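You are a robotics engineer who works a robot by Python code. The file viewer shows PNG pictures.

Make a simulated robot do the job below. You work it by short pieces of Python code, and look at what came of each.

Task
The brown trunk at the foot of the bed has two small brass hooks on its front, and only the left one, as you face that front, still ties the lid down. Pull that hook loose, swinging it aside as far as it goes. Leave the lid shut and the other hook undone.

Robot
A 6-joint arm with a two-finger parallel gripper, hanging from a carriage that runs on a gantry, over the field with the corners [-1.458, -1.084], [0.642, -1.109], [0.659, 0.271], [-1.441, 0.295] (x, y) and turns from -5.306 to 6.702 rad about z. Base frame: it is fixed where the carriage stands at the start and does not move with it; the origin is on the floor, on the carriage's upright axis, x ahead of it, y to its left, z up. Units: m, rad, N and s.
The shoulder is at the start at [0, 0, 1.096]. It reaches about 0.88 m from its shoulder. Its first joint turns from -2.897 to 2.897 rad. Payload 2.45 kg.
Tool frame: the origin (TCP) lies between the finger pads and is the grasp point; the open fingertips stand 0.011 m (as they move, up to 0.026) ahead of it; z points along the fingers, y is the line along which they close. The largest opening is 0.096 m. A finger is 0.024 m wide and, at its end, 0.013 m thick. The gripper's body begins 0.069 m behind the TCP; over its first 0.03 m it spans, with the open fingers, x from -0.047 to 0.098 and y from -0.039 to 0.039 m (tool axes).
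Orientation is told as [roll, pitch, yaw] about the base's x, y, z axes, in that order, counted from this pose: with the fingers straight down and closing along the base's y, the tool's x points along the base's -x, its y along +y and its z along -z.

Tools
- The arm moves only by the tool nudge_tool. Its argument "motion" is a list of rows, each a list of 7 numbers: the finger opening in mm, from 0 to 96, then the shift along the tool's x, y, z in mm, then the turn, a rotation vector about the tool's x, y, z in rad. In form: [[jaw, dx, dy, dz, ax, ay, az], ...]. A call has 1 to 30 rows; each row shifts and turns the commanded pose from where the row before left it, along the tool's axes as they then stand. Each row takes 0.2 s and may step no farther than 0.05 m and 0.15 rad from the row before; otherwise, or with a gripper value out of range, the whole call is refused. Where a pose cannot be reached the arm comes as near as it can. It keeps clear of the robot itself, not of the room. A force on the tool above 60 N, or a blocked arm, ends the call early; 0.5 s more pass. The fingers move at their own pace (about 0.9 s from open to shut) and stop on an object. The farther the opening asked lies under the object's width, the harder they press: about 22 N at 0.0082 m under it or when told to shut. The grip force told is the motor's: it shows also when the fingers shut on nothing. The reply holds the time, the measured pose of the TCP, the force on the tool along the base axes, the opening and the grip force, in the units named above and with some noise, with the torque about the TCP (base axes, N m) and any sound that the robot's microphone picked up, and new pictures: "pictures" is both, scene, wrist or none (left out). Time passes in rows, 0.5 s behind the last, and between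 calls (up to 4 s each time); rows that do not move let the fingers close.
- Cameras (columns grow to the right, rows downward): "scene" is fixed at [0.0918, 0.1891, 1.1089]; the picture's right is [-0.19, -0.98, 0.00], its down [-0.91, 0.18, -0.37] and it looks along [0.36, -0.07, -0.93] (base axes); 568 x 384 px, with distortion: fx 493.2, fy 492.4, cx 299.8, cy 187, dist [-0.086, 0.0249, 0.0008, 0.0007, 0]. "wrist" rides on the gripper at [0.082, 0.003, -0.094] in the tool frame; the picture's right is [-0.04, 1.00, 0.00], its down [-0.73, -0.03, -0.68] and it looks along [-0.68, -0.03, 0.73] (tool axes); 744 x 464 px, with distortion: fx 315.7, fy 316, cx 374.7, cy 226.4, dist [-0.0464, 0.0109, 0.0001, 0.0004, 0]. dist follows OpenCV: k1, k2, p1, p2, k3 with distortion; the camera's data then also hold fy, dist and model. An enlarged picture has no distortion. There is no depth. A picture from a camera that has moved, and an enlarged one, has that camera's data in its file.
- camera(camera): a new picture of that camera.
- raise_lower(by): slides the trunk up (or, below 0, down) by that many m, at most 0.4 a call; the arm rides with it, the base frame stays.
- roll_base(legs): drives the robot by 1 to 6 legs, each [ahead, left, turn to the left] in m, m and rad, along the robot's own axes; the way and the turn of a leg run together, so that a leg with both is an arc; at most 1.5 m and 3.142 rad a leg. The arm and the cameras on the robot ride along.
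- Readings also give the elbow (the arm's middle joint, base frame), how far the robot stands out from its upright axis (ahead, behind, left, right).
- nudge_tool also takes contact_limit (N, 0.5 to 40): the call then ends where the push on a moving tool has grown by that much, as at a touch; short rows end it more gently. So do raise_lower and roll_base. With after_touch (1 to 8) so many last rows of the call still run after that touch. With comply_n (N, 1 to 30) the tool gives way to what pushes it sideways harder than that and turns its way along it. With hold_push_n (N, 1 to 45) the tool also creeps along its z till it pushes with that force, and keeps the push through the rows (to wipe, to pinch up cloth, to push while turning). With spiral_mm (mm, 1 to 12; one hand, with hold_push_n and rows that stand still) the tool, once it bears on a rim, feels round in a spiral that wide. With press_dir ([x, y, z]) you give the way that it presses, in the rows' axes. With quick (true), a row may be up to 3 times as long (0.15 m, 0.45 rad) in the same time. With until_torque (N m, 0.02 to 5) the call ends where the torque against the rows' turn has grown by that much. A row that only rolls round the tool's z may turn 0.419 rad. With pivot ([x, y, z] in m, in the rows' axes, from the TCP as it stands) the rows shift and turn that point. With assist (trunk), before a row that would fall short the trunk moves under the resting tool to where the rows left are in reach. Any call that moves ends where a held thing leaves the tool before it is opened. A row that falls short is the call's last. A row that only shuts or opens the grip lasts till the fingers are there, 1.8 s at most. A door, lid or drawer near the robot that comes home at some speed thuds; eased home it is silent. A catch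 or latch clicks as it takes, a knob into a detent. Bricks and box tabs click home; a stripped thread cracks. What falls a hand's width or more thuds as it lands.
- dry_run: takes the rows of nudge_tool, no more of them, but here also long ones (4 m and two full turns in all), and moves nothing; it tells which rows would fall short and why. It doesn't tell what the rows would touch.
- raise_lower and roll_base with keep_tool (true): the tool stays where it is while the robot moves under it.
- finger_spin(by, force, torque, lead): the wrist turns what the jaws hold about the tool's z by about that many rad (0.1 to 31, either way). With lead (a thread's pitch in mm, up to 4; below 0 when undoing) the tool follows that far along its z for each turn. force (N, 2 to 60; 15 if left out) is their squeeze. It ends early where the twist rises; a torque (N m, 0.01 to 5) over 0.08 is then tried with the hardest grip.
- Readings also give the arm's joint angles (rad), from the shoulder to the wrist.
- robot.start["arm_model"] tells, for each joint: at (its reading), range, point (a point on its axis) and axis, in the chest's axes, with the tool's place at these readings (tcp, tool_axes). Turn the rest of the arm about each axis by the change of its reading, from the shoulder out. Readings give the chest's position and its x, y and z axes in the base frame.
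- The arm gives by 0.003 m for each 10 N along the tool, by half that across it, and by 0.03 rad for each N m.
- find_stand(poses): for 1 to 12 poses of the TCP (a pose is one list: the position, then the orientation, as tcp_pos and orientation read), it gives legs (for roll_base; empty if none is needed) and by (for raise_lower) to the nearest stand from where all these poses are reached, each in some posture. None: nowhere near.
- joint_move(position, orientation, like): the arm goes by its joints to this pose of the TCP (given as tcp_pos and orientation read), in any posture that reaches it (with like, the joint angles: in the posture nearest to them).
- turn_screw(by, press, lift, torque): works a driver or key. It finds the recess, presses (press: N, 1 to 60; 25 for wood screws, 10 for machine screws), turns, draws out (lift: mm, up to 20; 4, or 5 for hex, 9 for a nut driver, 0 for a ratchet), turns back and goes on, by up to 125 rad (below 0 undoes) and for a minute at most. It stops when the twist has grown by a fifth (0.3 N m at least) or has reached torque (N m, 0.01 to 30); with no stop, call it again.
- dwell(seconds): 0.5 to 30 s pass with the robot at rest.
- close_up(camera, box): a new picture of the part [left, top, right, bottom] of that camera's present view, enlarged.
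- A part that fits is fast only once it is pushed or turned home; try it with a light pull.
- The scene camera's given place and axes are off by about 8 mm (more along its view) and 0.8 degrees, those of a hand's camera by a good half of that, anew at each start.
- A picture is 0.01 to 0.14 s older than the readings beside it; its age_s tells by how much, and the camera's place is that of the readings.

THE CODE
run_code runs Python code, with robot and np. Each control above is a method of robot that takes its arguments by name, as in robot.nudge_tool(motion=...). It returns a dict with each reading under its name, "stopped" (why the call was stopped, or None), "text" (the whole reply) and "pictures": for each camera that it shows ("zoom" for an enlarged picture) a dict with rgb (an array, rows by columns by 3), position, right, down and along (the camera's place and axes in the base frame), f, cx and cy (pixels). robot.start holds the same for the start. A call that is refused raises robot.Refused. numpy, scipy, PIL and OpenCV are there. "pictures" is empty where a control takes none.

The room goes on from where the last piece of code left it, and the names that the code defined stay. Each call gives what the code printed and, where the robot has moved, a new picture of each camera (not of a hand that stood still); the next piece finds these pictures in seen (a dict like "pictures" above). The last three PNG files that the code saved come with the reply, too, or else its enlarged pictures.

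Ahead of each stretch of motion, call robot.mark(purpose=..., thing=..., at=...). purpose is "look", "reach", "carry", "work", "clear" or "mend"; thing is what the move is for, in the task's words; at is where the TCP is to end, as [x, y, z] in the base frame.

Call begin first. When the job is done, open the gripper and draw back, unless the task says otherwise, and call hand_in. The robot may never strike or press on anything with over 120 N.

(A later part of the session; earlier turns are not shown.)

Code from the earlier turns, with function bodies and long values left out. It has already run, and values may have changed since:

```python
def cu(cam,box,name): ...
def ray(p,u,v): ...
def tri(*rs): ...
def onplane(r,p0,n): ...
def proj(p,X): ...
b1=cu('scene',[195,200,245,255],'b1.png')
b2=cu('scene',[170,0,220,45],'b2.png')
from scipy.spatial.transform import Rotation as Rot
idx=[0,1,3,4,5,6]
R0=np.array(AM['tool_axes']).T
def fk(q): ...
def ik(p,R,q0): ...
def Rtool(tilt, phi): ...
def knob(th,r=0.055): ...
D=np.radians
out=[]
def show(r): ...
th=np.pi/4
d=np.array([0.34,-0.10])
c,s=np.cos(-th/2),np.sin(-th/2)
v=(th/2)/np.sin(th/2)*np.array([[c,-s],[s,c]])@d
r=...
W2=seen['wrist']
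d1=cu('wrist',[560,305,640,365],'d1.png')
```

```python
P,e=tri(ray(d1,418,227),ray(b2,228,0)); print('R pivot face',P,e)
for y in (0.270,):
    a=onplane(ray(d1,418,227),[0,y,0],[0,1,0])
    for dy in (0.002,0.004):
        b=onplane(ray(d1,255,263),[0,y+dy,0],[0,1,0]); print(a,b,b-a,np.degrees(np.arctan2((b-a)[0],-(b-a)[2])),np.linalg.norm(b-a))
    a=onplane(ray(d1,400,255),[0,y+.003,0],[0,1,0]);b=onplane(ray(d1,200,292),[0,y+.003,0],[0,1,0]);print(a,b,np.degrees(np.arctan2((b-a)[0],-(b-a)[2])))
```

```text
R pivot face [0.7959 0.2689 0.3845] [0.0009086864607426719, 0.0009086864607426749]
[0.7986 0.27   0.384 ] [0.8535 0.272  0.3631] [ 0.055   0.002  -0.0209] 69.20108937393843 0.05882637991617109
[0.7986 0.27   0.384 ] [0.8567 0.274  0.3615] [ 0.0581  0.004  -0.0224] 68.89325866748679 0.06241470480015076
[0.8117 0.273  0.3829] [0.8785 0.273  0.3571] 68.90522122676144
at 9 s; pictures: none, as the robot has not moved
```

```python
def pose(r): return np.array(r['tcp_pos']),Rot.from_euler('xyz',r['orientation']).as_matrix()@R0
def rows_from(p,R,way):
    rows=[]
    for j,p1,R1 in way:
        rows.append([float(j)]+[float(x) for x in R.T@(p1-p)*1000]+[float(x) for x in Rot.from_matrix(R.T@R1).as_rotvec()]);p,R=p1,R1
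    return rows
def line(p,R,p1,R1,n,j0,j1,ease=0.6):
    w=Rot.from_matrix(R.T@R1).as_rotvec();way=[]
    for i in range(1,n+1):
        u=i/n;s=(1-ease)*u+ease*(3*u*u-2*u**3)
        way.append((j0+(j1-j0)*s,p+(p1-p)*s,R@Rot.from_rotvec(w*s).as_matrix()))
    return way
K=np.array([0.358,0.251,0.327]); Rg=Rtool(D(40),D(-35))
p,R=pose(r); pre=K-0.085*Rg[:,2]
way=line(p,R,pre,Rg,18,96,44); rows=rows_from(p,R,way)
print(pre,np.abs(np.array(rows)).max(0))
print(robot.dry_run(motion=rows)['text'])
ch=np.array(r['chest position']);Rc=np.array(r['chest axes']).T
q=np.array(r['joint angles'])[idx]
for j,a,b in way[2::3]:
    q,e=ik(Rc.T@(a-ch),Rc.T@b,q);print(a,q.round(2),round(e,4))
piv=np.array([0.358,0.251,0.385])
for t in range(0,111,10):
    Rr=Rtool(D(40),D(-35+t));a=knob(D(t),0.058)-0.012*Rr[:,2]
    q,e=ik(Rc.T@(a-ch),Rc.T@Rr,q);print(t,q.round(2),round(e,4))
```

```text
[0.3953 0.1964 0.3803] [94.5663  5.3469 13.5078 16.2538  0.0691  0.0045  0.0909]
every row is in reach
[ 0.4503 -0.0099  0.4909] [ 0.2  -0.61  2.21  0.09 -1.55  0.45] 0.0
[0.4393 0.0313 0.4688] [ 0.15 -0.6   2.11  0.24 -1.38  0.24] 0.0
[0.4263 0.0803 0.4425] [ 0.1  -0.55  1.95  0.46 -1.23 -0.08] 0.0
[0.4132 0.1293 0.4163] [ 0.06 -0.43  1.72  0.69 -1.15 -0.45] 0.0
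[0.4022 0.1706 0.3942] [ 0.01 -0.3   1.47  0.89 -1.12 -0.8 ] 0.0
[0.3953 0.1964 0.3803] [-0.03 -0.19  1.27  1.01 -1.12 -1.03] 0.0
0 [-0.27 -0.03  0.92  1.2  -0.86 -1.13] 0.0
10 [-0.33 -0.1   1.06  1.06 -0.73 -1.05] 0.0
20 [-0.41 -0.15  1.17  0.87 -0.59 -0.93] 0.0
30 [-0.5  -0.19  1.25  0.6  -0.47 -0.72] 0.0
40 [-0.61 -0.22  1.29  0.16 -0.38 -0.35] 0.0
50 [-0.72 -0.23  1.31 -0.4  -0.38  0.14] 0.0
60 [-0.83 -0.23  1.3  -0.84 -0.48  0.52] 0.0
70 [-0.94 -0.21  1.26 -1.12 -0.63  0.72] 0.0
80 [-1.04 -0.18  1.19 -1.29 -0.79  0.83] 0.0
90 [-1.13 -0.13  1.08 -1.42 -0.95  0.88] 0.0
100 [-1.2  -0.07  0.94 -1.52 -1.1   0.92] 0.0
110 [-1.25  0.02  0.74 -1.62 -1.25  0.96] 0.0
at 9 s; pictures: scene, wrist
```

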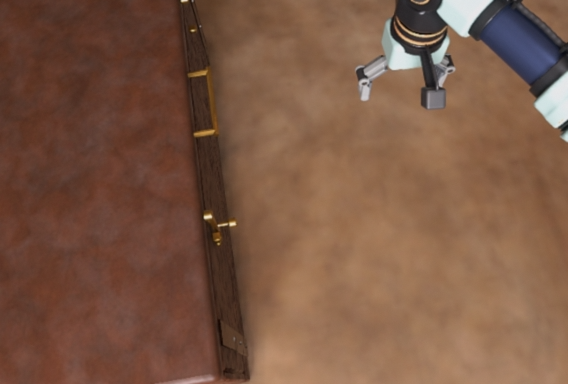

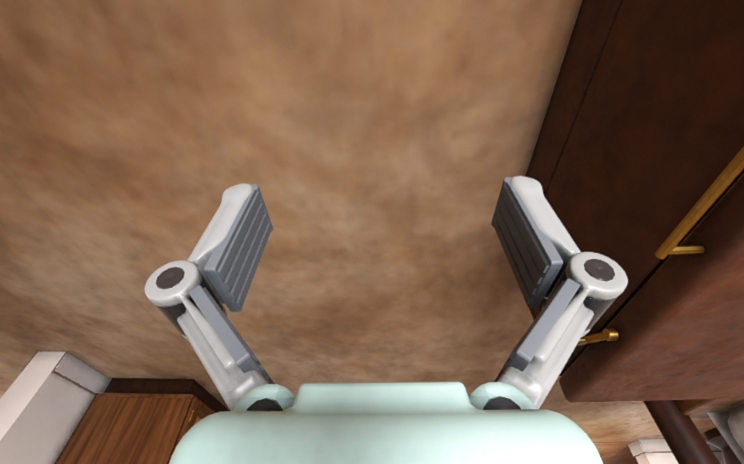

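```python
TILT=D(38);PH0=D(-35)
Rg=Rtool(TILT,PH0); pre=K-0.085*Rg[:,2]
rows=rows_from(p,R,line(p,R,pre,Rg,16,96,44))
robot.mark(purpose='reach',thing='left brass hook',at=[float(x) for x in pre])
r=robot.nudge_tool(motion=rows,pictures='both'); print(r['text'])
W3=r['pictures']['wrist']; print(proj(W3,K),proj(W3,[0.357,0.276,0.385]))
```

```text
t: 13.2
tcp_pos: [0.397, 0.1976, 0.3804]
orientation: [0.723, -0.532, 1.147]
force: [-0.4, 0.4, 0.5]
wrist_torque: [-0.01, 0.01, 0.0]
finger_gap: 0.0442
grasp_force: 0.0
joint angles: [-0.031, -0.18, 0.0, 1.281, 0.97, -1.147, -1.0]
elbow: [0.3221, -0.1244, 0.6925]
joints allow a turn about the tool's z of: [4.014, -1.92]
trunk travel left (down, up): [0.0, 0.602]
robot x, y, heading: [0.3374, -0.101, 0.77]
stands out: [0.319, 0.094, 0.217, 0.094]
chest position: [0.3396, -0.1046, 1.0488]
chest axes: [[0.7172, 0.6969, 0.0001], [-0.6969, 0.7172, 0.0], [-0.0001, -0.0001, 1.0]]
[375.5454 126.0376] [430.5154 209.4618]
at 13 s; pictures: scene, wrist
```

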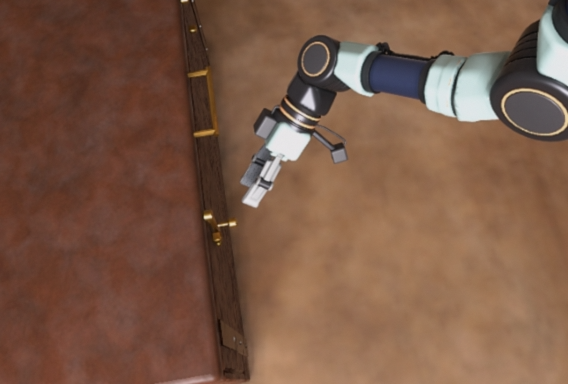

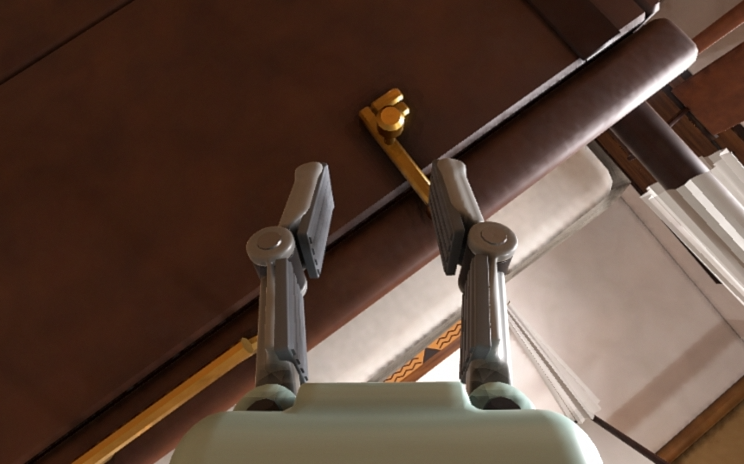

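```python
e1=cu('wrist',[345,75,465,215],'e1.png')
e2=cu('wrist',[350,80,430,150],'e2.png')
e3=cu('scene',[195,160,300,255],'e3.png')
```

```text
e1.png (462, 744, 3) {'position': array([0.4068, 0.0737, 0.4021]), 'right': array([-0.8058,  0.0315,  0.5913]), 'down': array([0.5882, 0.1573, 0.7932]), 'along': array([-0.0681,  0.987 , -0.1453]), 'f': 1026.7, 'cx': 272.1, 'cy': 498.7, 'age_s': 0.044}
e2.png (462, 744, 3) {'position': array([0.4068, 0.0737, 0.4021]), 'right': array([-0.8058,  0.0315,  0.5913]), 'down': array([0.5882, 0.1573, 0.7932]), 'along': array([-0.0681,  0.987 , -0.1453]), 'f': 2042.2, 'cx': 271.8, 'cy': 956.7, 'age_s': 0.044}
e3.png (383, 568, 3) {'position': array([0.0918, 0.1891, 1.1089]), 'right': array([-0.19  , -0.9818,  0.    ]), 'down': array([-0.9115,  0.1764, -0.3715]), 'along': array([ 0.3647, -0.0706, -0.9284]), 'f': 1974.0, 'cx': 494.4, 'cy': 108.7, 'age_s': 0.026}
at 13 s; pictures: e1.png, e2.png, e3.png
```

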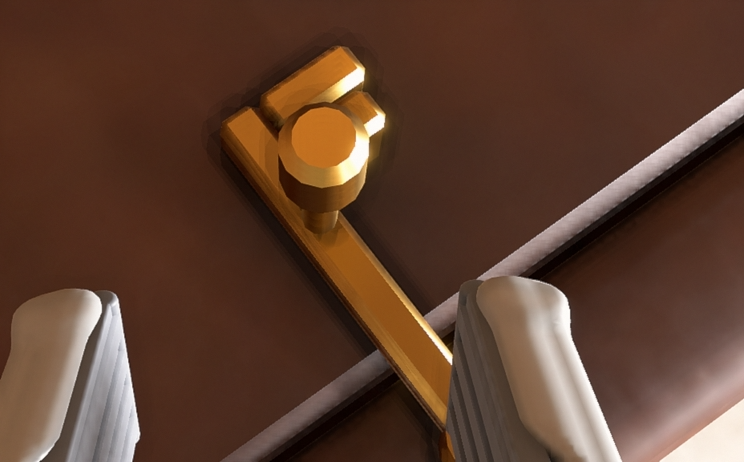

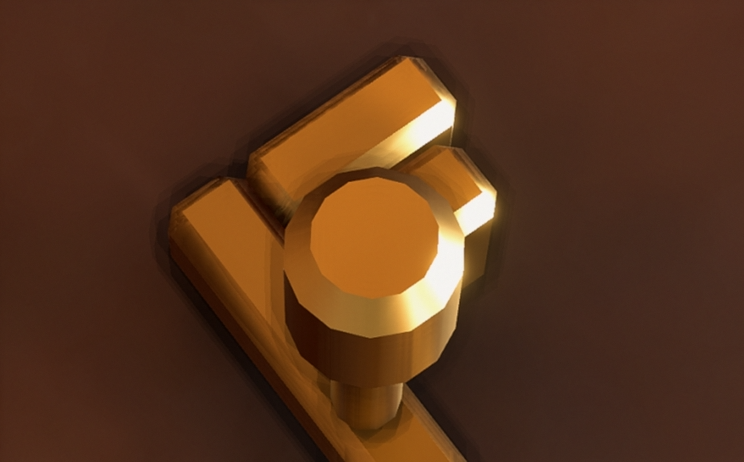

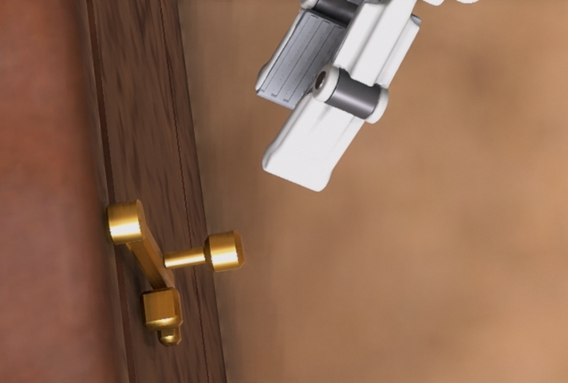

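```python
p,R=pose(r)
print('knob end',tri(ray(e2,374,238),ray(b1,399,153)))
print('stem foot',tri(ray(e2,367,408),ray(b1,270,173)))
print('toe tip',tri(ray(e2,428,85),ray(b1,286,314)))
# fingertips
for sy in (1,-1):
  for sx in (1,-1):
    for yy in (0.0221,0.033):
      X=p+R@np.array([sx*0.012,sy*yy,0.023]);print(sx,sy,yy,proj(e3,X).round(),proj(e1,X).round())
print(R)
for y in (0.238,0.242,0.246): 
    X=onplane(ray(e2,374,252),[0,y+0.003,0],[0,1,0]);print(X,'dia',180/2042.2*((X-e2['position'])@e2['along']))
X=np.array([0.35,0.25,0.33]);print('scene dia',68/3407.4*((X-b1['position'])@b1['along']))
e4=cu('scene',[235,170,285,215],'e4.png')
```

```text
knob end (array([0.3525, 0.2433, 0.3319]), [0.0030968373575668163, 0.003096837357566777])
stem foot (array([0.3534, 0.2744, 0.3331]), [0.002611340495037996, 0.002611340495037973])
toe tip (array([0.3259, 0.2776, 0.3068]), [0.0031711496727601447, 0.0031711496727601838])
1 1 0.0221 [331. 179.] [429. 280.]
1 1 0.033 [333. 194.] [513. 277.]
-1 1 0.0221 [277. 157.] [418. 424.]
-1 1 0.033 [279. 172.] [493. 422.]
1 -1 0.0221 [322. 118.] [ 93. 292.]
1 -1 0.033 [320. 104.] [ 11. 295.]
-1 -1 0.0221 [271.  96.] [118. 434.]
-1 -1 0.033 [269.  83.] [ 45. 436.]
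[[-0.3544 -0.8215 -0.4467]
 [-0.7856  0.0024  0.6188]
 [-0.5073  0.5702 -0.6462]]
[0.351  0.241  0.3324] dia 0.015781888126293834
[0.3497 0.245  0.3307] dia 0.016159219581793983
[0.3484 0.249  0.329 ] dia 0.016536551037294137
scene dia 0.01622462278570171
e4.png (383, 568, 3) {'position': array([0.0918, 0.1891, 1.1089]), 'right': array([-0.19  , -0.9818,  0.    ]), 'down': array([-0.9115,  0.1764, -0.3715]), 'along': array([ 0.3647, -0.0706, -0.9284]), 'f': 4187.5, 'cx': 622.6, 'cy': 144.5, 'age_s': 0.026}
at 13 s; pictures: e4.png
```

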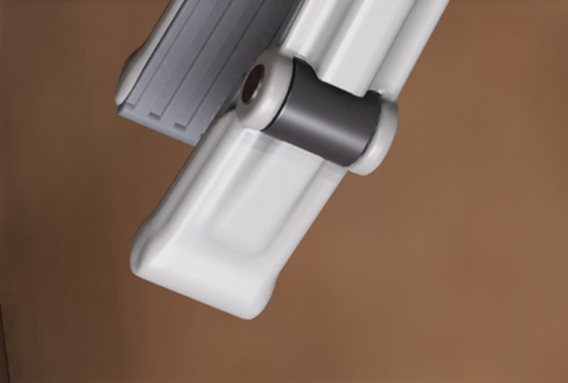

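```python
Kc=np.array([0.355,0.2465,0.331])
tg=Kc-0.037*Rg[:,2]
rows=rows_from(p,R,line(p,R,tg,Rg,5,44,36))
robot.mark(purpose='reach',thing='left brass hook',at=[float(x) for x in tg])
r=robot.nudge_tool(motion=rows,pictures='both'); print(r['text']); print(tg)
W4=r['pictures']['wrist']
f1=cu('wrist',[320,110,480,260],'f1.png')
f2=cu('scene',[195,185,275,255],'f2.png')
```

```text
t: 14.9
tcp_pos: [0.3693, 0.2238, 0.3566]
orientation: [0.722, -0.52, 1.151]
force: [0.1, 0.7, 0.5]
wrist_torque: [-0.01, 0.02, -0.01]
finger_gap: 0.0363
grasp_force: 0.0
joint angles: [-0.199, -0.117, 0.0, 1.127, 1.044, -0.981, -0.988]
elbow: [0.3363, -0.1089, 0.6943]
joints allow a turn about the tool's z of: [4.014, -1.92]
trunk travel left (down, up): [0.0, 0.602]
robot x, y, heading: [0.3374, -0.101, 0.77]
stands out: [0.319, 0.094, 0.254, 0.094]
chest position: [0.3396, -0.1047, 1.0488]
chest axes: [[0.7172, 0.6969, 0.0], [-0.6969, 0.7172, 0.0], [0.0, 0.0, 1.0]]
[0.3717 0.2237 0.3549]
f1.png (462, 744, 3) {'position': array([0.3806, 0.1008, 0.3783]), 'right': array([-0.8044,  0.037 ,  0.5928]), 'down': array([0.59  , 0.1652, 0.7903]), 'along': array([-0.0686,  0.9856, -0.1547]), 'f': 963.6, 'cx': 293.6, 'cy': 358.8, 'age_s': 0.019}
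f2.png (383, 568, 3) {'position': array([0.0918, 0.1891, 1.1089]), 'right': array([-0.19  , -0.9818,  0.    ]), 'down': array([-0.9115,  0.1764, -0.3715]), 'along': array([ 0.3647, -0.0706, -0.9284]), 'f': 2678.1, 'cx': 637.4, 'cy': 10.9, 'age_s': 0.035}
at 15 s; pictures: scene, wrist, f1.png, f2.png
```

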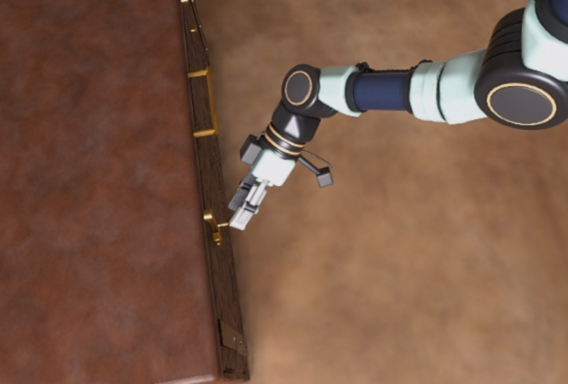

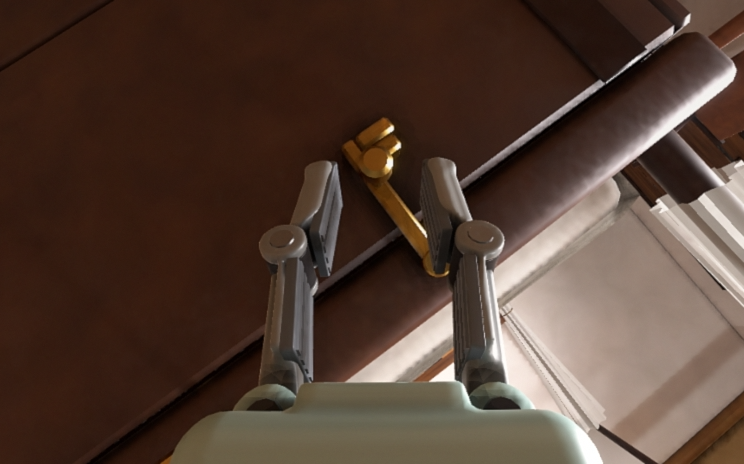

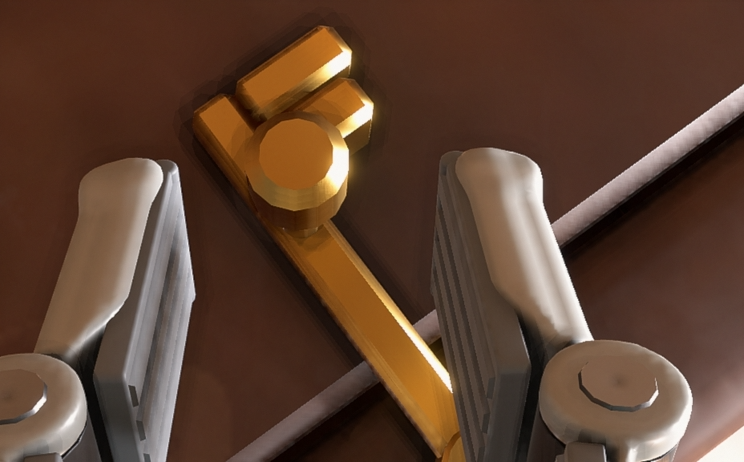

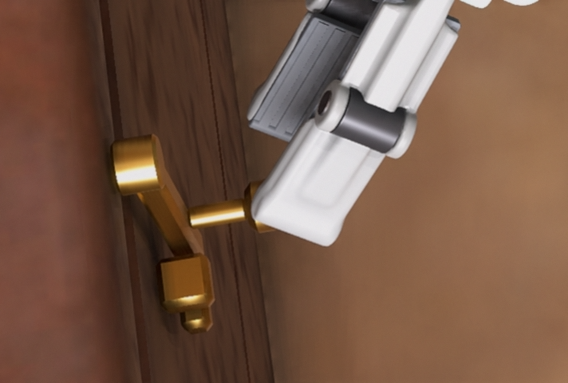

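```python
p,R=pose(r)
print('knob end ww',tri(ray(e2,374,238),ray(f1,296,153)))
print('toe ww',tri(ray(e2,425,78),ray(f1,334,38)))
print('knob end ws',tri(ray(f1,296,153),ray(b1,399,153)))
print('depth from dia', 0.016*963.6/104)
# pad corners in f1 -> tool frame, given that the gap is known
def tool(X): return R.T@(X-p)
for nm,L,Rr in [('tip near corners',(176,163),(441,154)),('tip far corners',(195,298),(431,291))]:
    o,dl=ray(f1,*L);_,dr=ray(f1,*Rr);al=f1['along']
    dl=dl/(dl@al);dr=dr/(dr@al);t=0.0363/np.linalg.norm(dl-dr);print(nm,t,tool(o+t*dl),tool(o+t*dr))
o,d=ray(f1,296,168);d=d/(d@f1['along'])
for t in (0.142,0.146,0.150): print(t,o+t*d,tool(o+t*d))
g1=cu('wrist',[405,240,470,295],'g1.png')
print('pivot',[onplane(ray(W4,437,263),[0,y,0],[0,1,0]) for y in (0.268,0.274)],'stem',[onplane(ray(f1,302,228),[0,y,0],[0,1,0]) for y in (0.270,0.276)])
print(Rot.from_matrix(R@Rg.T).as_rotvec())
```

```text
knob end ww (array([0.3526, 0.235 , 0.3333]), [0.0005715185886138216, 0.0005715185886137942])
toe ww (array([0.3271, 0.2668, 0.3089]), [0.0006135743173503753, 0.0006135743173504303])
knob end ws (array([0.3534, 0.244 , 0.3308]), [0.0024744629110217426, 0.002474462911021609])
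depth from dia 0.14824615384615386
tip near corners 0.13193281173150917 [ 0.0133 -0.0164  0.0207] [0.0127 0.0199 0.0215]
tip far corners 0.14816694394608712 [-0.0106 -0.0164  0.0207] [-0.0112  0.0199  0.0214]
0.142 [0.354  0.2361 0.3343] [ 0.0067 -0.0002  0.0289]
0.146 [0.3532 0.2399 0.3331] [ 0.0046 -0.0002  0.0324]
0.15 [0.3525 0.2437 0.3318] [ 0.0024 -0.0003  0.0359]
g1.png (462, 744, 3) {'position': array([0.3806, 0.1008, 0.3783]), 'right': array([-0.8044,  0.037 ,  0.5928]), 'down': array([0.59  , 0.1652, 0.7903]), 'along': array([-0.0686,  0.9856, -0.1547]), 'f': 2632.1, 'cx': -154.0, 'cy': -113.2, 'age_s': 0.019}
pivot [array([0.3543, 0.268 , 0.3873]), array([0.3534, 0.274 , 0.3876])] stem [array([0.3533, 0.27  , 0.3332]), array([0.3523, 0.276 , 0.3316])]
[-0.0094 -0.     -0.0007]
at 15 s; pictures: g1.png
```

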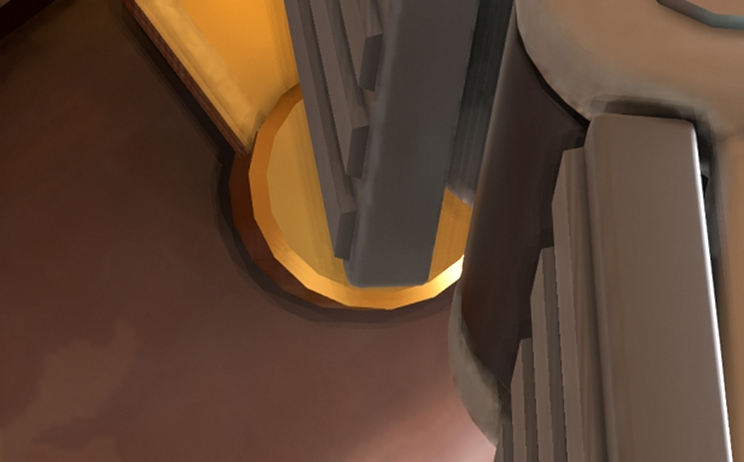

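```python
print('pivot face',[onplane(ray(g1,372,182),[0,y,0],[0,1,0]) for y in (0.268,0.272)])
sh=np.array([0.002,-0.002,0.024]); tg=p+R@sh
robot.mark(purpose='reach',thing='left brass hook',at=[float(x) for x in tg])
rows=[[j]+list(map(float,sh*1000*w))+[0,0,0] for j,w in [(34,0.25),(31,0.35),(28,0.27),(26,0.13)]]
r=robot.nudge_tool(motion=rows,contact_limit=6); print(r['text'],tg)
if not r['stopped']:
    r=robot.nudge_tool(motion=[[7,0,0,0,0,0,0]]*3,pictures='both'); print(r['text'])
    h1=cu('wrist',[320,130,480,300],'h1.png'); h2=cu('scene',[195,185,275,255],'h2.png')
```

```text
pivot face [array([0.3536, 0.268 , 0.387 ]), array([0.353 , 0.272 , 0.3872])]
t: 16.7
tcp_pos: [0.3613, 0.2364, 0.3376]
orientation: [0.725, -0.522, 1.15]
force: [0.2, 0.2, -0.8]
wrist_torque: [0.0, 0.03, 0.02]
finger_gap: 0.0264
grasp_force: 0.1
joint angles: [-0.264, -0.056, 0.0, 0.983, 1.119, -0.895, -1.051]
elbow: [0.3462, -0.091, 0.693]
joints allow a turn about the tool's z of: [4.014, -1.92]
trunk travel left (down, up): [0.0, 0.602]
robot x, y, heading: [0.3374, -0.101, 0.77]
stands out: [0.319, 0.094, 0.268, 0.094]
chest position: [0.3396, -0.1047, 1.0488]
chest axes: [[0.7172, 0.6969, 0.0], [-0.6969, 0.7172, 0.0], [0.0, 0.0, 1.0]] [0.3594 0.2368 0.3388]
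t: 17.6
tcp_pos: [0.36, 0.2367, 0.3381]
orientation: [0.726, -0.523, 1.15]
force: [1.1, -0.7, 0.4]
mean force: [0.04, 0.08, 0.56]
wrist_torque: [0.02, 0.02, 0.01]
finger_gap: 0.0155
grasp_force: 19.1
joint angles: [-0.262, -0.056, 0.0, 0.983, 1.119, -0.897, -1.052]
elbow: [0.3471, -0.0879, 0.6918]
joints allow a turn about the tool's z of: [4.014, -1.92]
trunk travel left (down, up): [0.0, 0.602]
robot x, y, heading: [0.3374, -0.101, 0.77]
stands out: [0.319, 0.094, 0.264, 0.094]
chest position: [0.3397, -0.1047, 1.0488]
chest axes: [[0.7172, 0.6969, 0.0001], [-0.6969, 0.7172, -0.0001], [-0.0001, 0.0, 1.0]]
h1.png (462, 744, 3) {'position': array([0.3714, 0.1135, 0.3594]), 'right': array([-0.8038,  0.0351,  0.5938]), 'down': array([0.5909, 0.1613, 0.7904]), 'along': array([-0.0681,  0.9863, -0.1503]), 'f': 851.1, 'cx': 302.9, 'cy': 262.0, 'age_s': 0.025}
h2.png (383, 568, 3) {'position': array([0.0918, 0.1891, 1.1089]), 'right': array([-0.19  , -0.9818,  0.    ]), 'down': array([-0.9115,  0.1764, -0.3715]), 'along': array([ 0.3647, -0.0706, -0.9284]), 'f': 2678.1, 'cx': 637.4, 'cy': 10.9, 'age_s': 0.041}
at 18 s; pictures: scene, wrist, h1.png, h2.png
```

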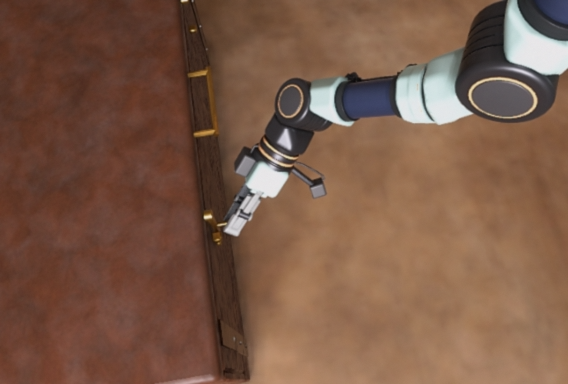

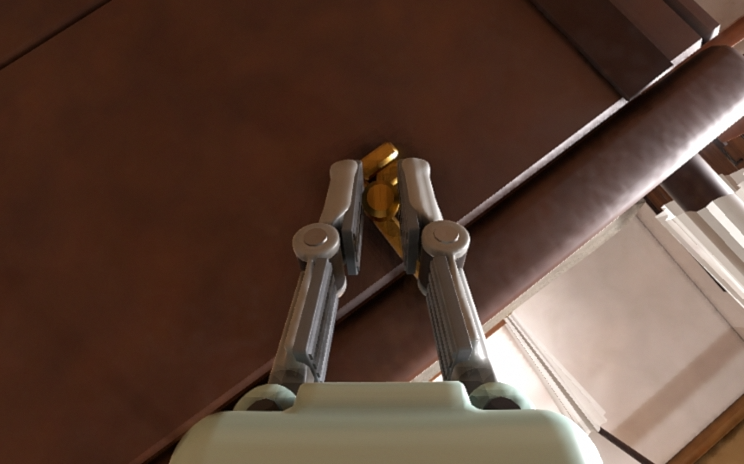

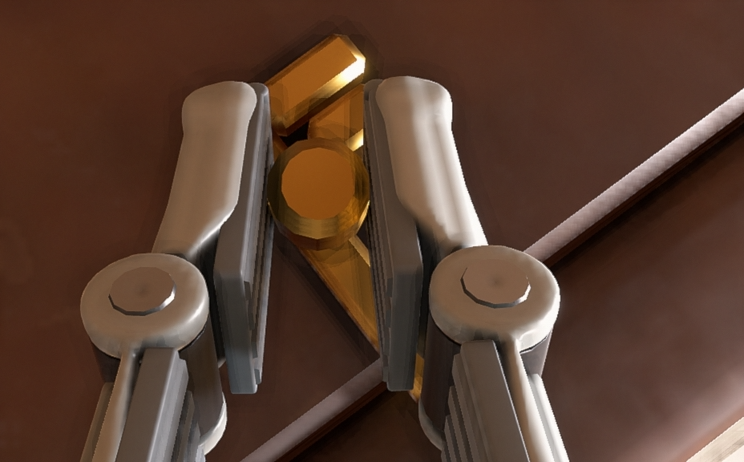

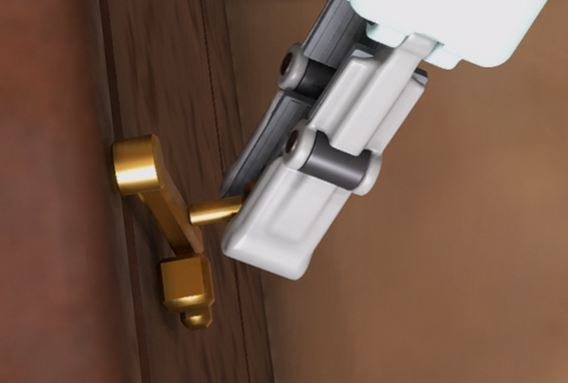

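```python
p,R=pose(r)
off=np.array([0.001,0.00175,-0.002])
o,d=ray(h1,320,189);d=d/(d@h1['along'])
for t in (0.128,0.131,0.134):
    kt=R.T@(o+t*d-p)-off+R.T@np.array([0,0.005,0]);print(t,kt,p+R@kt)
axis=np.array([-0.012,-1,0.]);axis/=np.linalg.norm(axis)
PIV=np.array([0.3548,0.248,0.3862])
pv=R.T@(PIV-p); ax=R.T@axis; print(pv,ax)
def arc(steps,j=7): return [[j,0,0,0]+[float(x) for x in ax*D(s)] for s in steps]
way=[]
for a in range(5,95,5):
    Q=Rot.from_rotvec(axis*D(a)).as_matrix();way.append((7,PIV+Q@(p-PIV),Q@R))
print(robot.dry_run(motion=rows_from(p,R,way))['text'])
```

```text
0.128 [-0.0014  0.0001  0.0119] [0.355  0.2451 0.3312]
0.131 [-0.0033  0.0001  0.0142] [0.3546 0.248  0.3306]
0.134 [-0.0051  0.0001  0.0166] [0.3542 0.2509 0.33  ]
[-0.0311  0.0319 -0.0219] [ 0.7949  0.007  -0.6066]
every row is in reach
at 18 s; pictures: scene, wrist
```

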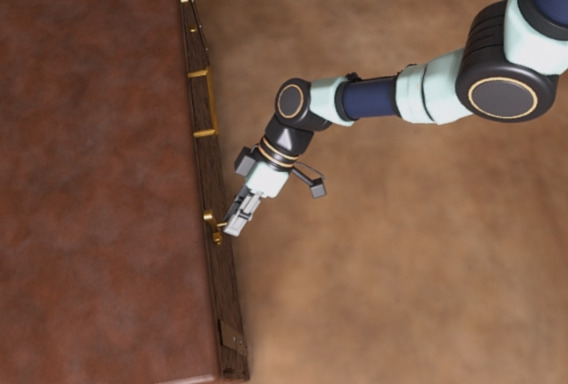

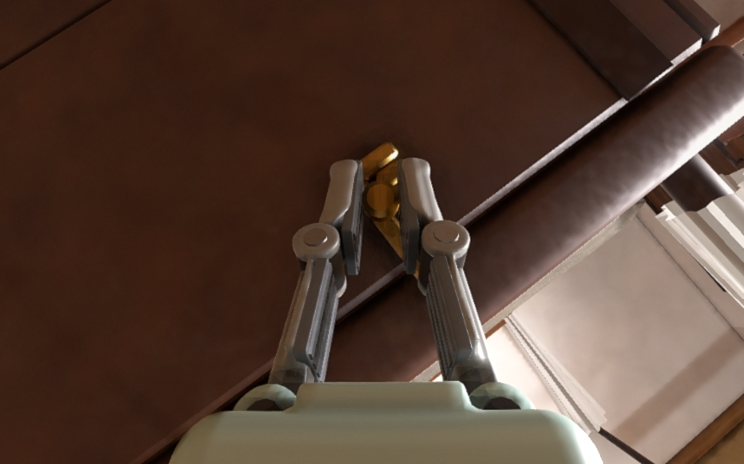

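```python
p0,Rs=p.copy(),R.copy()
def arcpose(a):
    Q=Rot.from_rotvec(axis*D(a)).as_matrix();return PIV+Q@(p0-PIV),Q@Rs
angs=np.cumsum([2,3]+[4]*12+[3])
rows=rows_from(p0,Rs,[(7,)+arcpose(a) for a in angs])
robot.mark(purpose='work',thing='left brass hook',at=[float(x) for x in arcpose(70)[0]])
r=robot.nudge_tool(motion=rows,contact_limit=12,pictures='both'); print(r['text'])
def ang(r):
    p,R=pose(r);w=Rot.from_matrix(R@Rs.T).as_rotvec();a=np.degrees(w@axis);return a,p-arcpose(a)[0]
print(ang(r))
i1=cu('wrist',[300,110,500,330],'i1.png'); i2=cu('scene',[185,165,275,255],'i2.png')
```

```text
t: 21.0
tcp_pos: [0.3962, 0.2371, 0.362]
orientation: [-0.443, -0.607, 1.83]
force: [-3.9, -0.3, -0.3]
wrist_torque: [0.04, -0.05, -0.06]
finger_gap: 0.0155
grasp_force: 19.0
joint angles: [-0.819, -0.246, 0.0, 1.353, -0.641, -0.515, 0.37]
elbow: [0.3408, -0.1556, 0.6959]
joints allow a turn about the tool's z of: [2.618, -3.316]
trunk travel left (down, up): [0.0, 0.602]
robot x, y, heading: [0.3374, -0.1009, 0.77]
stands out: [0.318, 0.113, 0.232, 0.115]
chest position: [0.3376, -0.103, 1.0472]
chest axes: [[0.7172, 0.6969, -0.0003], [-0.6969, 0.7172, 0.0006], [0.0007, -0.0002, 1.0]]
(np.float64(55.722846592411976), array([-0.0012,  0.0008, -0.0015]))
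i1.png (462, 744, 3) {'position': array([0.3829, 0.1146, 0.3855]), 'right': array([-0.9438,  0.0376, -0.3282]), 'down': array([-0.3176,  0.1695,  0.9329]), 'along': array([ 0.0907,  0.9848, -0.148 ]), 'f': 655.2, 'cx': 318.5, 'cy': 244.4, 'age_s': 0.04}
i2.png (383, 568, 3) {'position': array([0.0918, 0.1891, 1.1089]), 'right': array([-0.19  , -0.9818,  0.    ]), 'down': array([-0.9115,  0.1764, -0.3715]), 'along': array([ 0.3647, -0.0706, -0.9284]), 'f': 2083.6, 'cx': 580.3, 'cy': 93.5, 'age_s': 0.023}
at 21 s; pictures: scene, wrist, i1.png, i2.png
```

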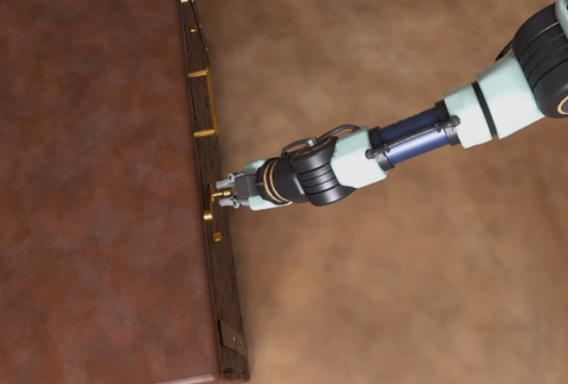

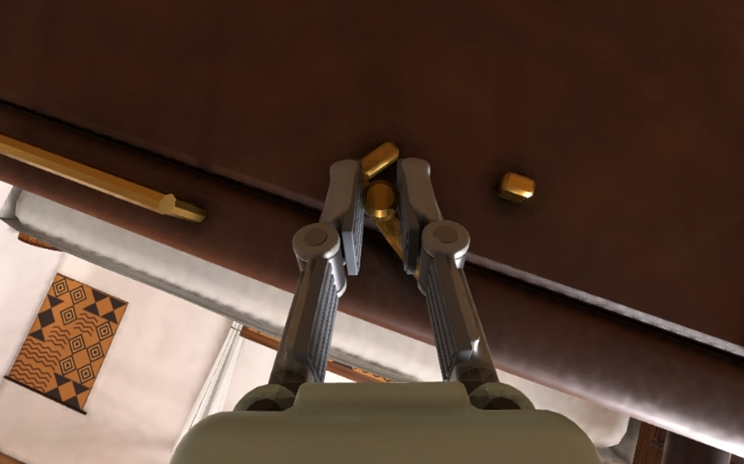

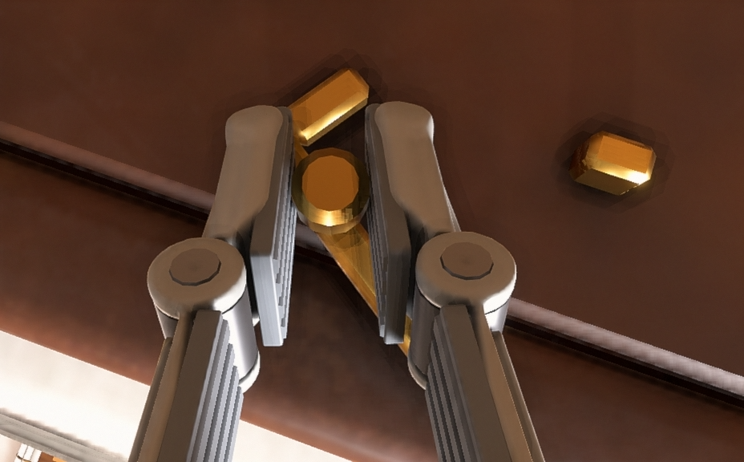

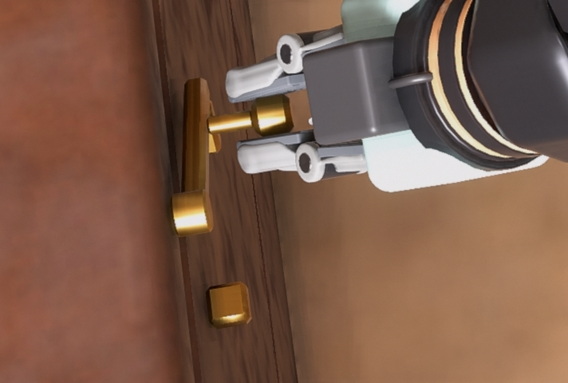

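```python
pa,Ra=arcpose(56)
rows=rows_from(pa,Ra,[(7,)+arcpose(a) for a in np.arange(57.5,100,1.5)])
robot.mark(purpose='work',thing='left brass hook',at=[float(x) for x in arcpose(72)[0]])
r=robot.nudge_tool(motion=rows,contact_limit=6,pictures='both'); print(r['text'])
print(ang(r))
j1=cu('wrist',[300,110,500,330],'j1.png'); j2=cu('scene',[185,165,275,255],'j2.png')
```

```text
t: 23.8
tcp_pos: [0.4004, 0.2363, 0.3742]
orientation: [-0.725, -0.521, 1.984]
force: [-3.9, 0.5, -0.8]
wrist_torque: [-0.04, -0.07, 0.02]
finger_gap: 0.0155
grasp_force: 18.7
joint angles: [-0.99, -0.216, 0.0, 1.29, -1.047, -0.712, 0.686]
elbow: [0.3465, -0.1427, 0.6969]
joints allow a turn about the tool's z of: [2.269, -3.665]
trunk travel left (down, up): [-0.002, 0.6]
robot x, y, heading: [0.3374, -0.101, 0.77]
stands out: [0.318, 0.097, 0.239, 0.113]
chest position: [0.3376, -0.1032, 1.0473]
chest axes: [[0.7172, 0.6969, -0.0004], [-0.6969, 0.7172, 0.0005], [0.0007, -0.0001, 1.0]]
stopped in row 12: the force on the tool changed by as much as was asked; the commanded pose now lies on the row's line, as far along as the tool got
(np.float64(70.21809279759583), array([-0.0013,  0.0001, -0.0007]))
j1.png (462, 744, 3) {'position': array([0.3839, 0.1141, 0.393 ]), 'right': array([-0.8306,  0.0354, -0.5559]), 'down': array([-0.5429,  0.1714,  0.8221]), 'along': array([ 0.1244,  0.9846, -0.1232]), 'f': 655.2, 'cx': 318.5, 'cy': 244.4, 'age_s': 0.036}
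j2.png (383, 568, 3) {'position': array([0.0918, 0.1891, 1.1089]), 'right': array([-0.19  , -0.9818,  0.    ]), 'down': array([-0.9115,  0.1764, -0.3715]), 'along': array([ 0.3647, -0.0706, -0.9284]), 'f': 2083.6, 'cx': 580.3, 'cy': 93.5, 'age_s': 0.018}
at 24 s; pictures: scene, wrist, j1.png, j2.png
```

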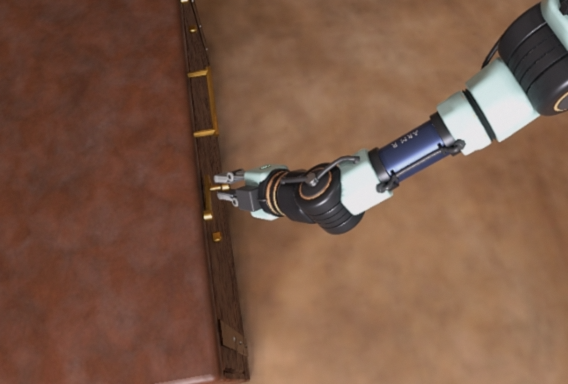

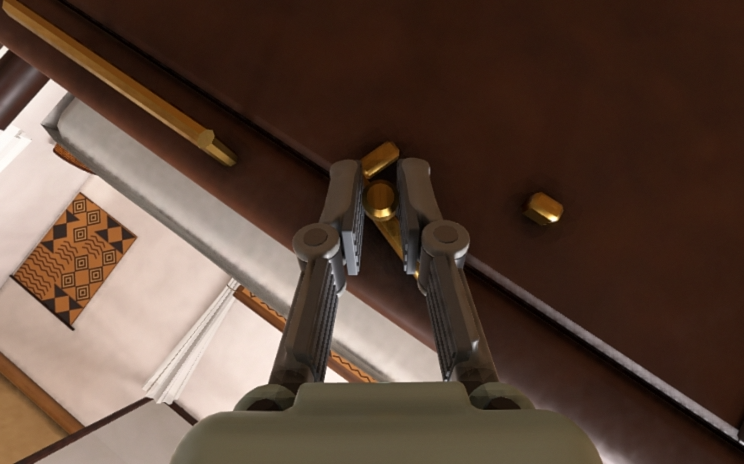

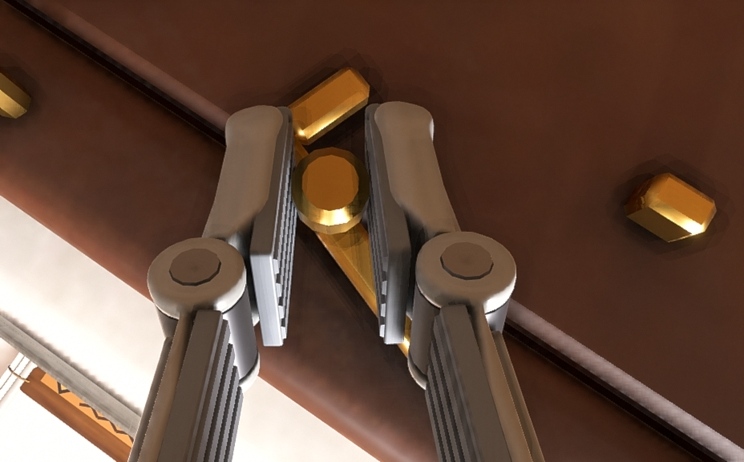

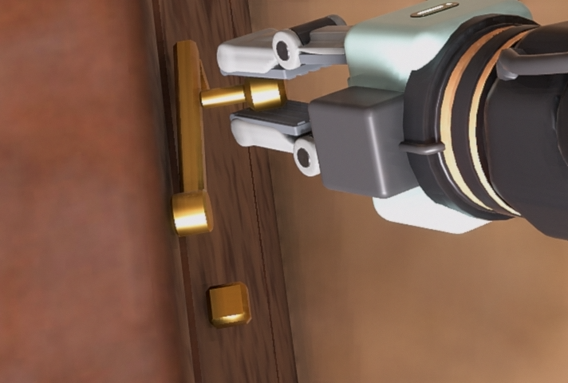

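```python
p,R=pose(r)
o,d=ray(j1,330,190);d=d/(d@j1['along']);kt=R.T@(o+0.131*d-p)-off+R.T@np.array([0,0.005,0]);k=p+R@kt
print(kt,k,np.degrees(np.arctan2((k-PIV)[0],-(k-PIV)[2])),np.hypot(*(k-PIV)[[0,2]]))
# angle between the hook's arm and the lid seam, both on the front plane
def dirn(pic,a,b,y):
    A=onplane(ray(pic,*a),[0,y,0],[0,1,0]);B=onplane(ray(pic,*b),[0,y,0],[0,1,0]);v=B-A;return np.degrees(np.arctan2(v[0],-v[2]))
print('arm',dirn(j1,(378,319),(319,238),0.272),'seam',dirn(j1,(720,445),(10,5),0.283))
print('start arm',dirn(f1,(440,452),(230,180),0.272))
```

```text
[-0.0039 -0.0005  0.0147] [0.4062 0.2483 0.3668] 69.36574702988425 0.054910954255866805
arm 69.29765688886744 seam 90.94591946671827
start arm 0.2443965506505116
at 24 s; pictures: none, as the robot has not moved
```

```python
rows=[[34,0,0,0,0,0,0]]+[[j,0,0,-dz,0,0,0] for j,dz in [(36,8),(40,16),(52,24),(68,28),(84,26),(96,18),(96,10)]]
t=robot.dry_run(motion=rows)['text'];print(t)
if 'every row' in t:
    robot.mark(purpose='clear',thing='left brass hook',at=[float(x) for x in p-0.13*R[:,2]])
    r=robot.nudge_tool(motion=rows,pictures='both'); print(r['text'])
    W5=r['pictures']['wrist'];u,v=proj(W5,[0.385,0.27,0.37]);print(u,v)
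    k1=cu('wrist',[int(u-110),max(0,int(v-75)),int(u+110),int(v+75)],'k1.png'); k2=cu('scene',[185,165,275,255],'k2.png'); k3=cu('scene',[170,0,220,45],'k3.png')
```

```text
every row is in reach
t: 26.1
tcp_pos: [0.3443, 0.158, 0.4611]
orientation: [-0.72, -0.52, 1.979]
force: [0.2, -0.9, -0.2]
wrist_torque: [0.01, -0.04, 0.0]
finger_gap: 0.0958
grasp_force: 0.0
joint angles: [-1.45, -0.466, 0.0, 1.785, -0.897, -1.204, 0.731]
elbow: [0.4153, -0.2066, 0.7153]
joints allow a turn about the tool's z of: [2.269, -3.665]
trunk travel left (down, up): [-0.002, 0.6]
robot x, y, heading: [0.3374, -0.101, 0.77]
stands out: [0.319, 0.094, 0.229, 0.19]
chest position: [0.3393, -0.1036, 1.0482]
chest axes: [[0.7172, 0.6969, 0.0], [-0.6969, 0.7172, -0.0001], [-0.0001, 0.0001, 1.0]]
400.3282683316673 127.764683067039
k1.png (462, 744, 3) {'position': array([0.3274, 0.034 , 0.4793]), 'right': array([-0.8322,  0.0344, -0.5533]), 'down': array([-0.5399,  0.1762,  0.8231]), 'along': array([ 0.1258,  0.9838, -0.128 ]), 'f': 950.0, 'cx': 293.8, 'cy': 535.2, 'age_s': 0.018}
k2.png (383, 568, 3) {'position': array([0.0918, 0.1891, 1.1089]), 'right': array([-0.19  , -0.9818,  0.    ]), 'down': array([-0.9115,  0.1764, -0.3715]), 'along': array([ 0.3647, -0.0706, -0.9284]), 'f': 2083.6, 'cx': 580.3, 'cy': 93.5, 'age_s': 0.034}
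k3.png (383, 568, 3) {'position': array([0.0918, 0.1891, 1.1089]), 'right': array([-0.19  , -0.9818,  0.    ]), 'down': array([-0.9115,  0.1764, -0.3715]), 'along': array([ 0.3647, -0.0706, -0.9284]), 'f': 3992.2, 'cx': 1146.2, 'cy': 1545.9, 'age_s': 0.034}
at 26 s; pictures: scene, wrist, k1.png, k2.png, k3.png
```

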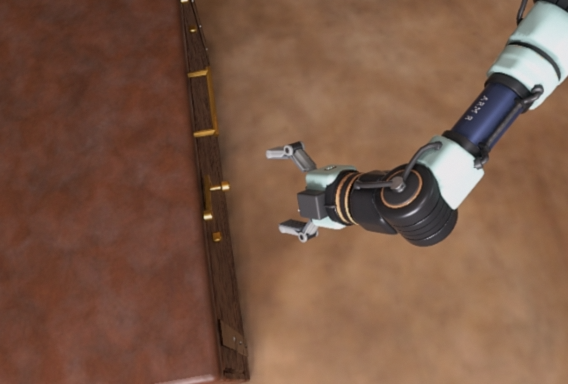

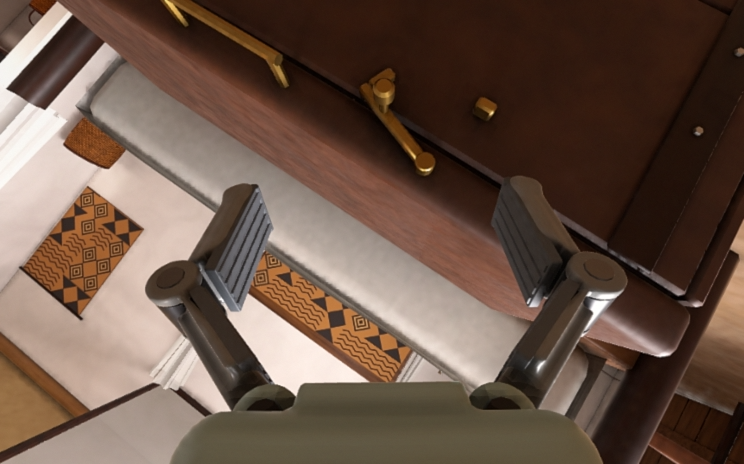

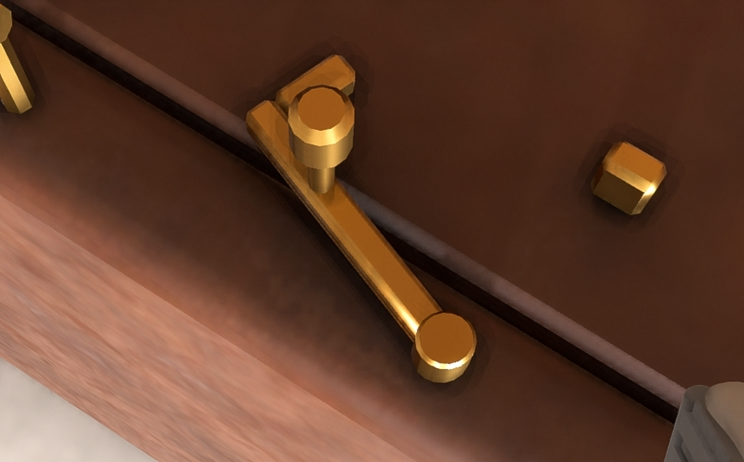

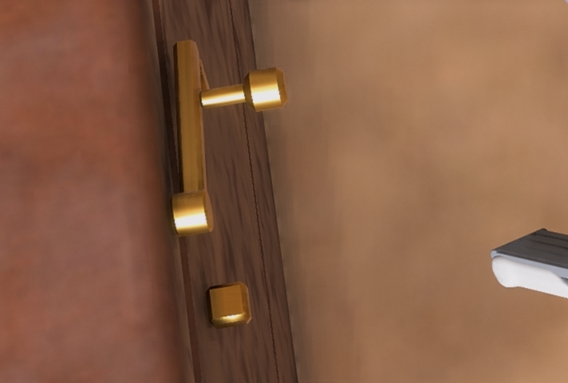

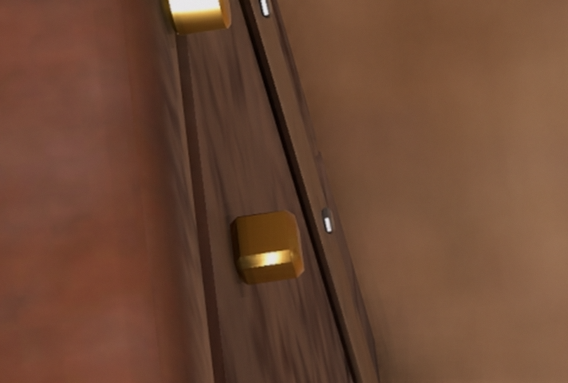

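Request:
hand_in()

```text
Handed in.
```

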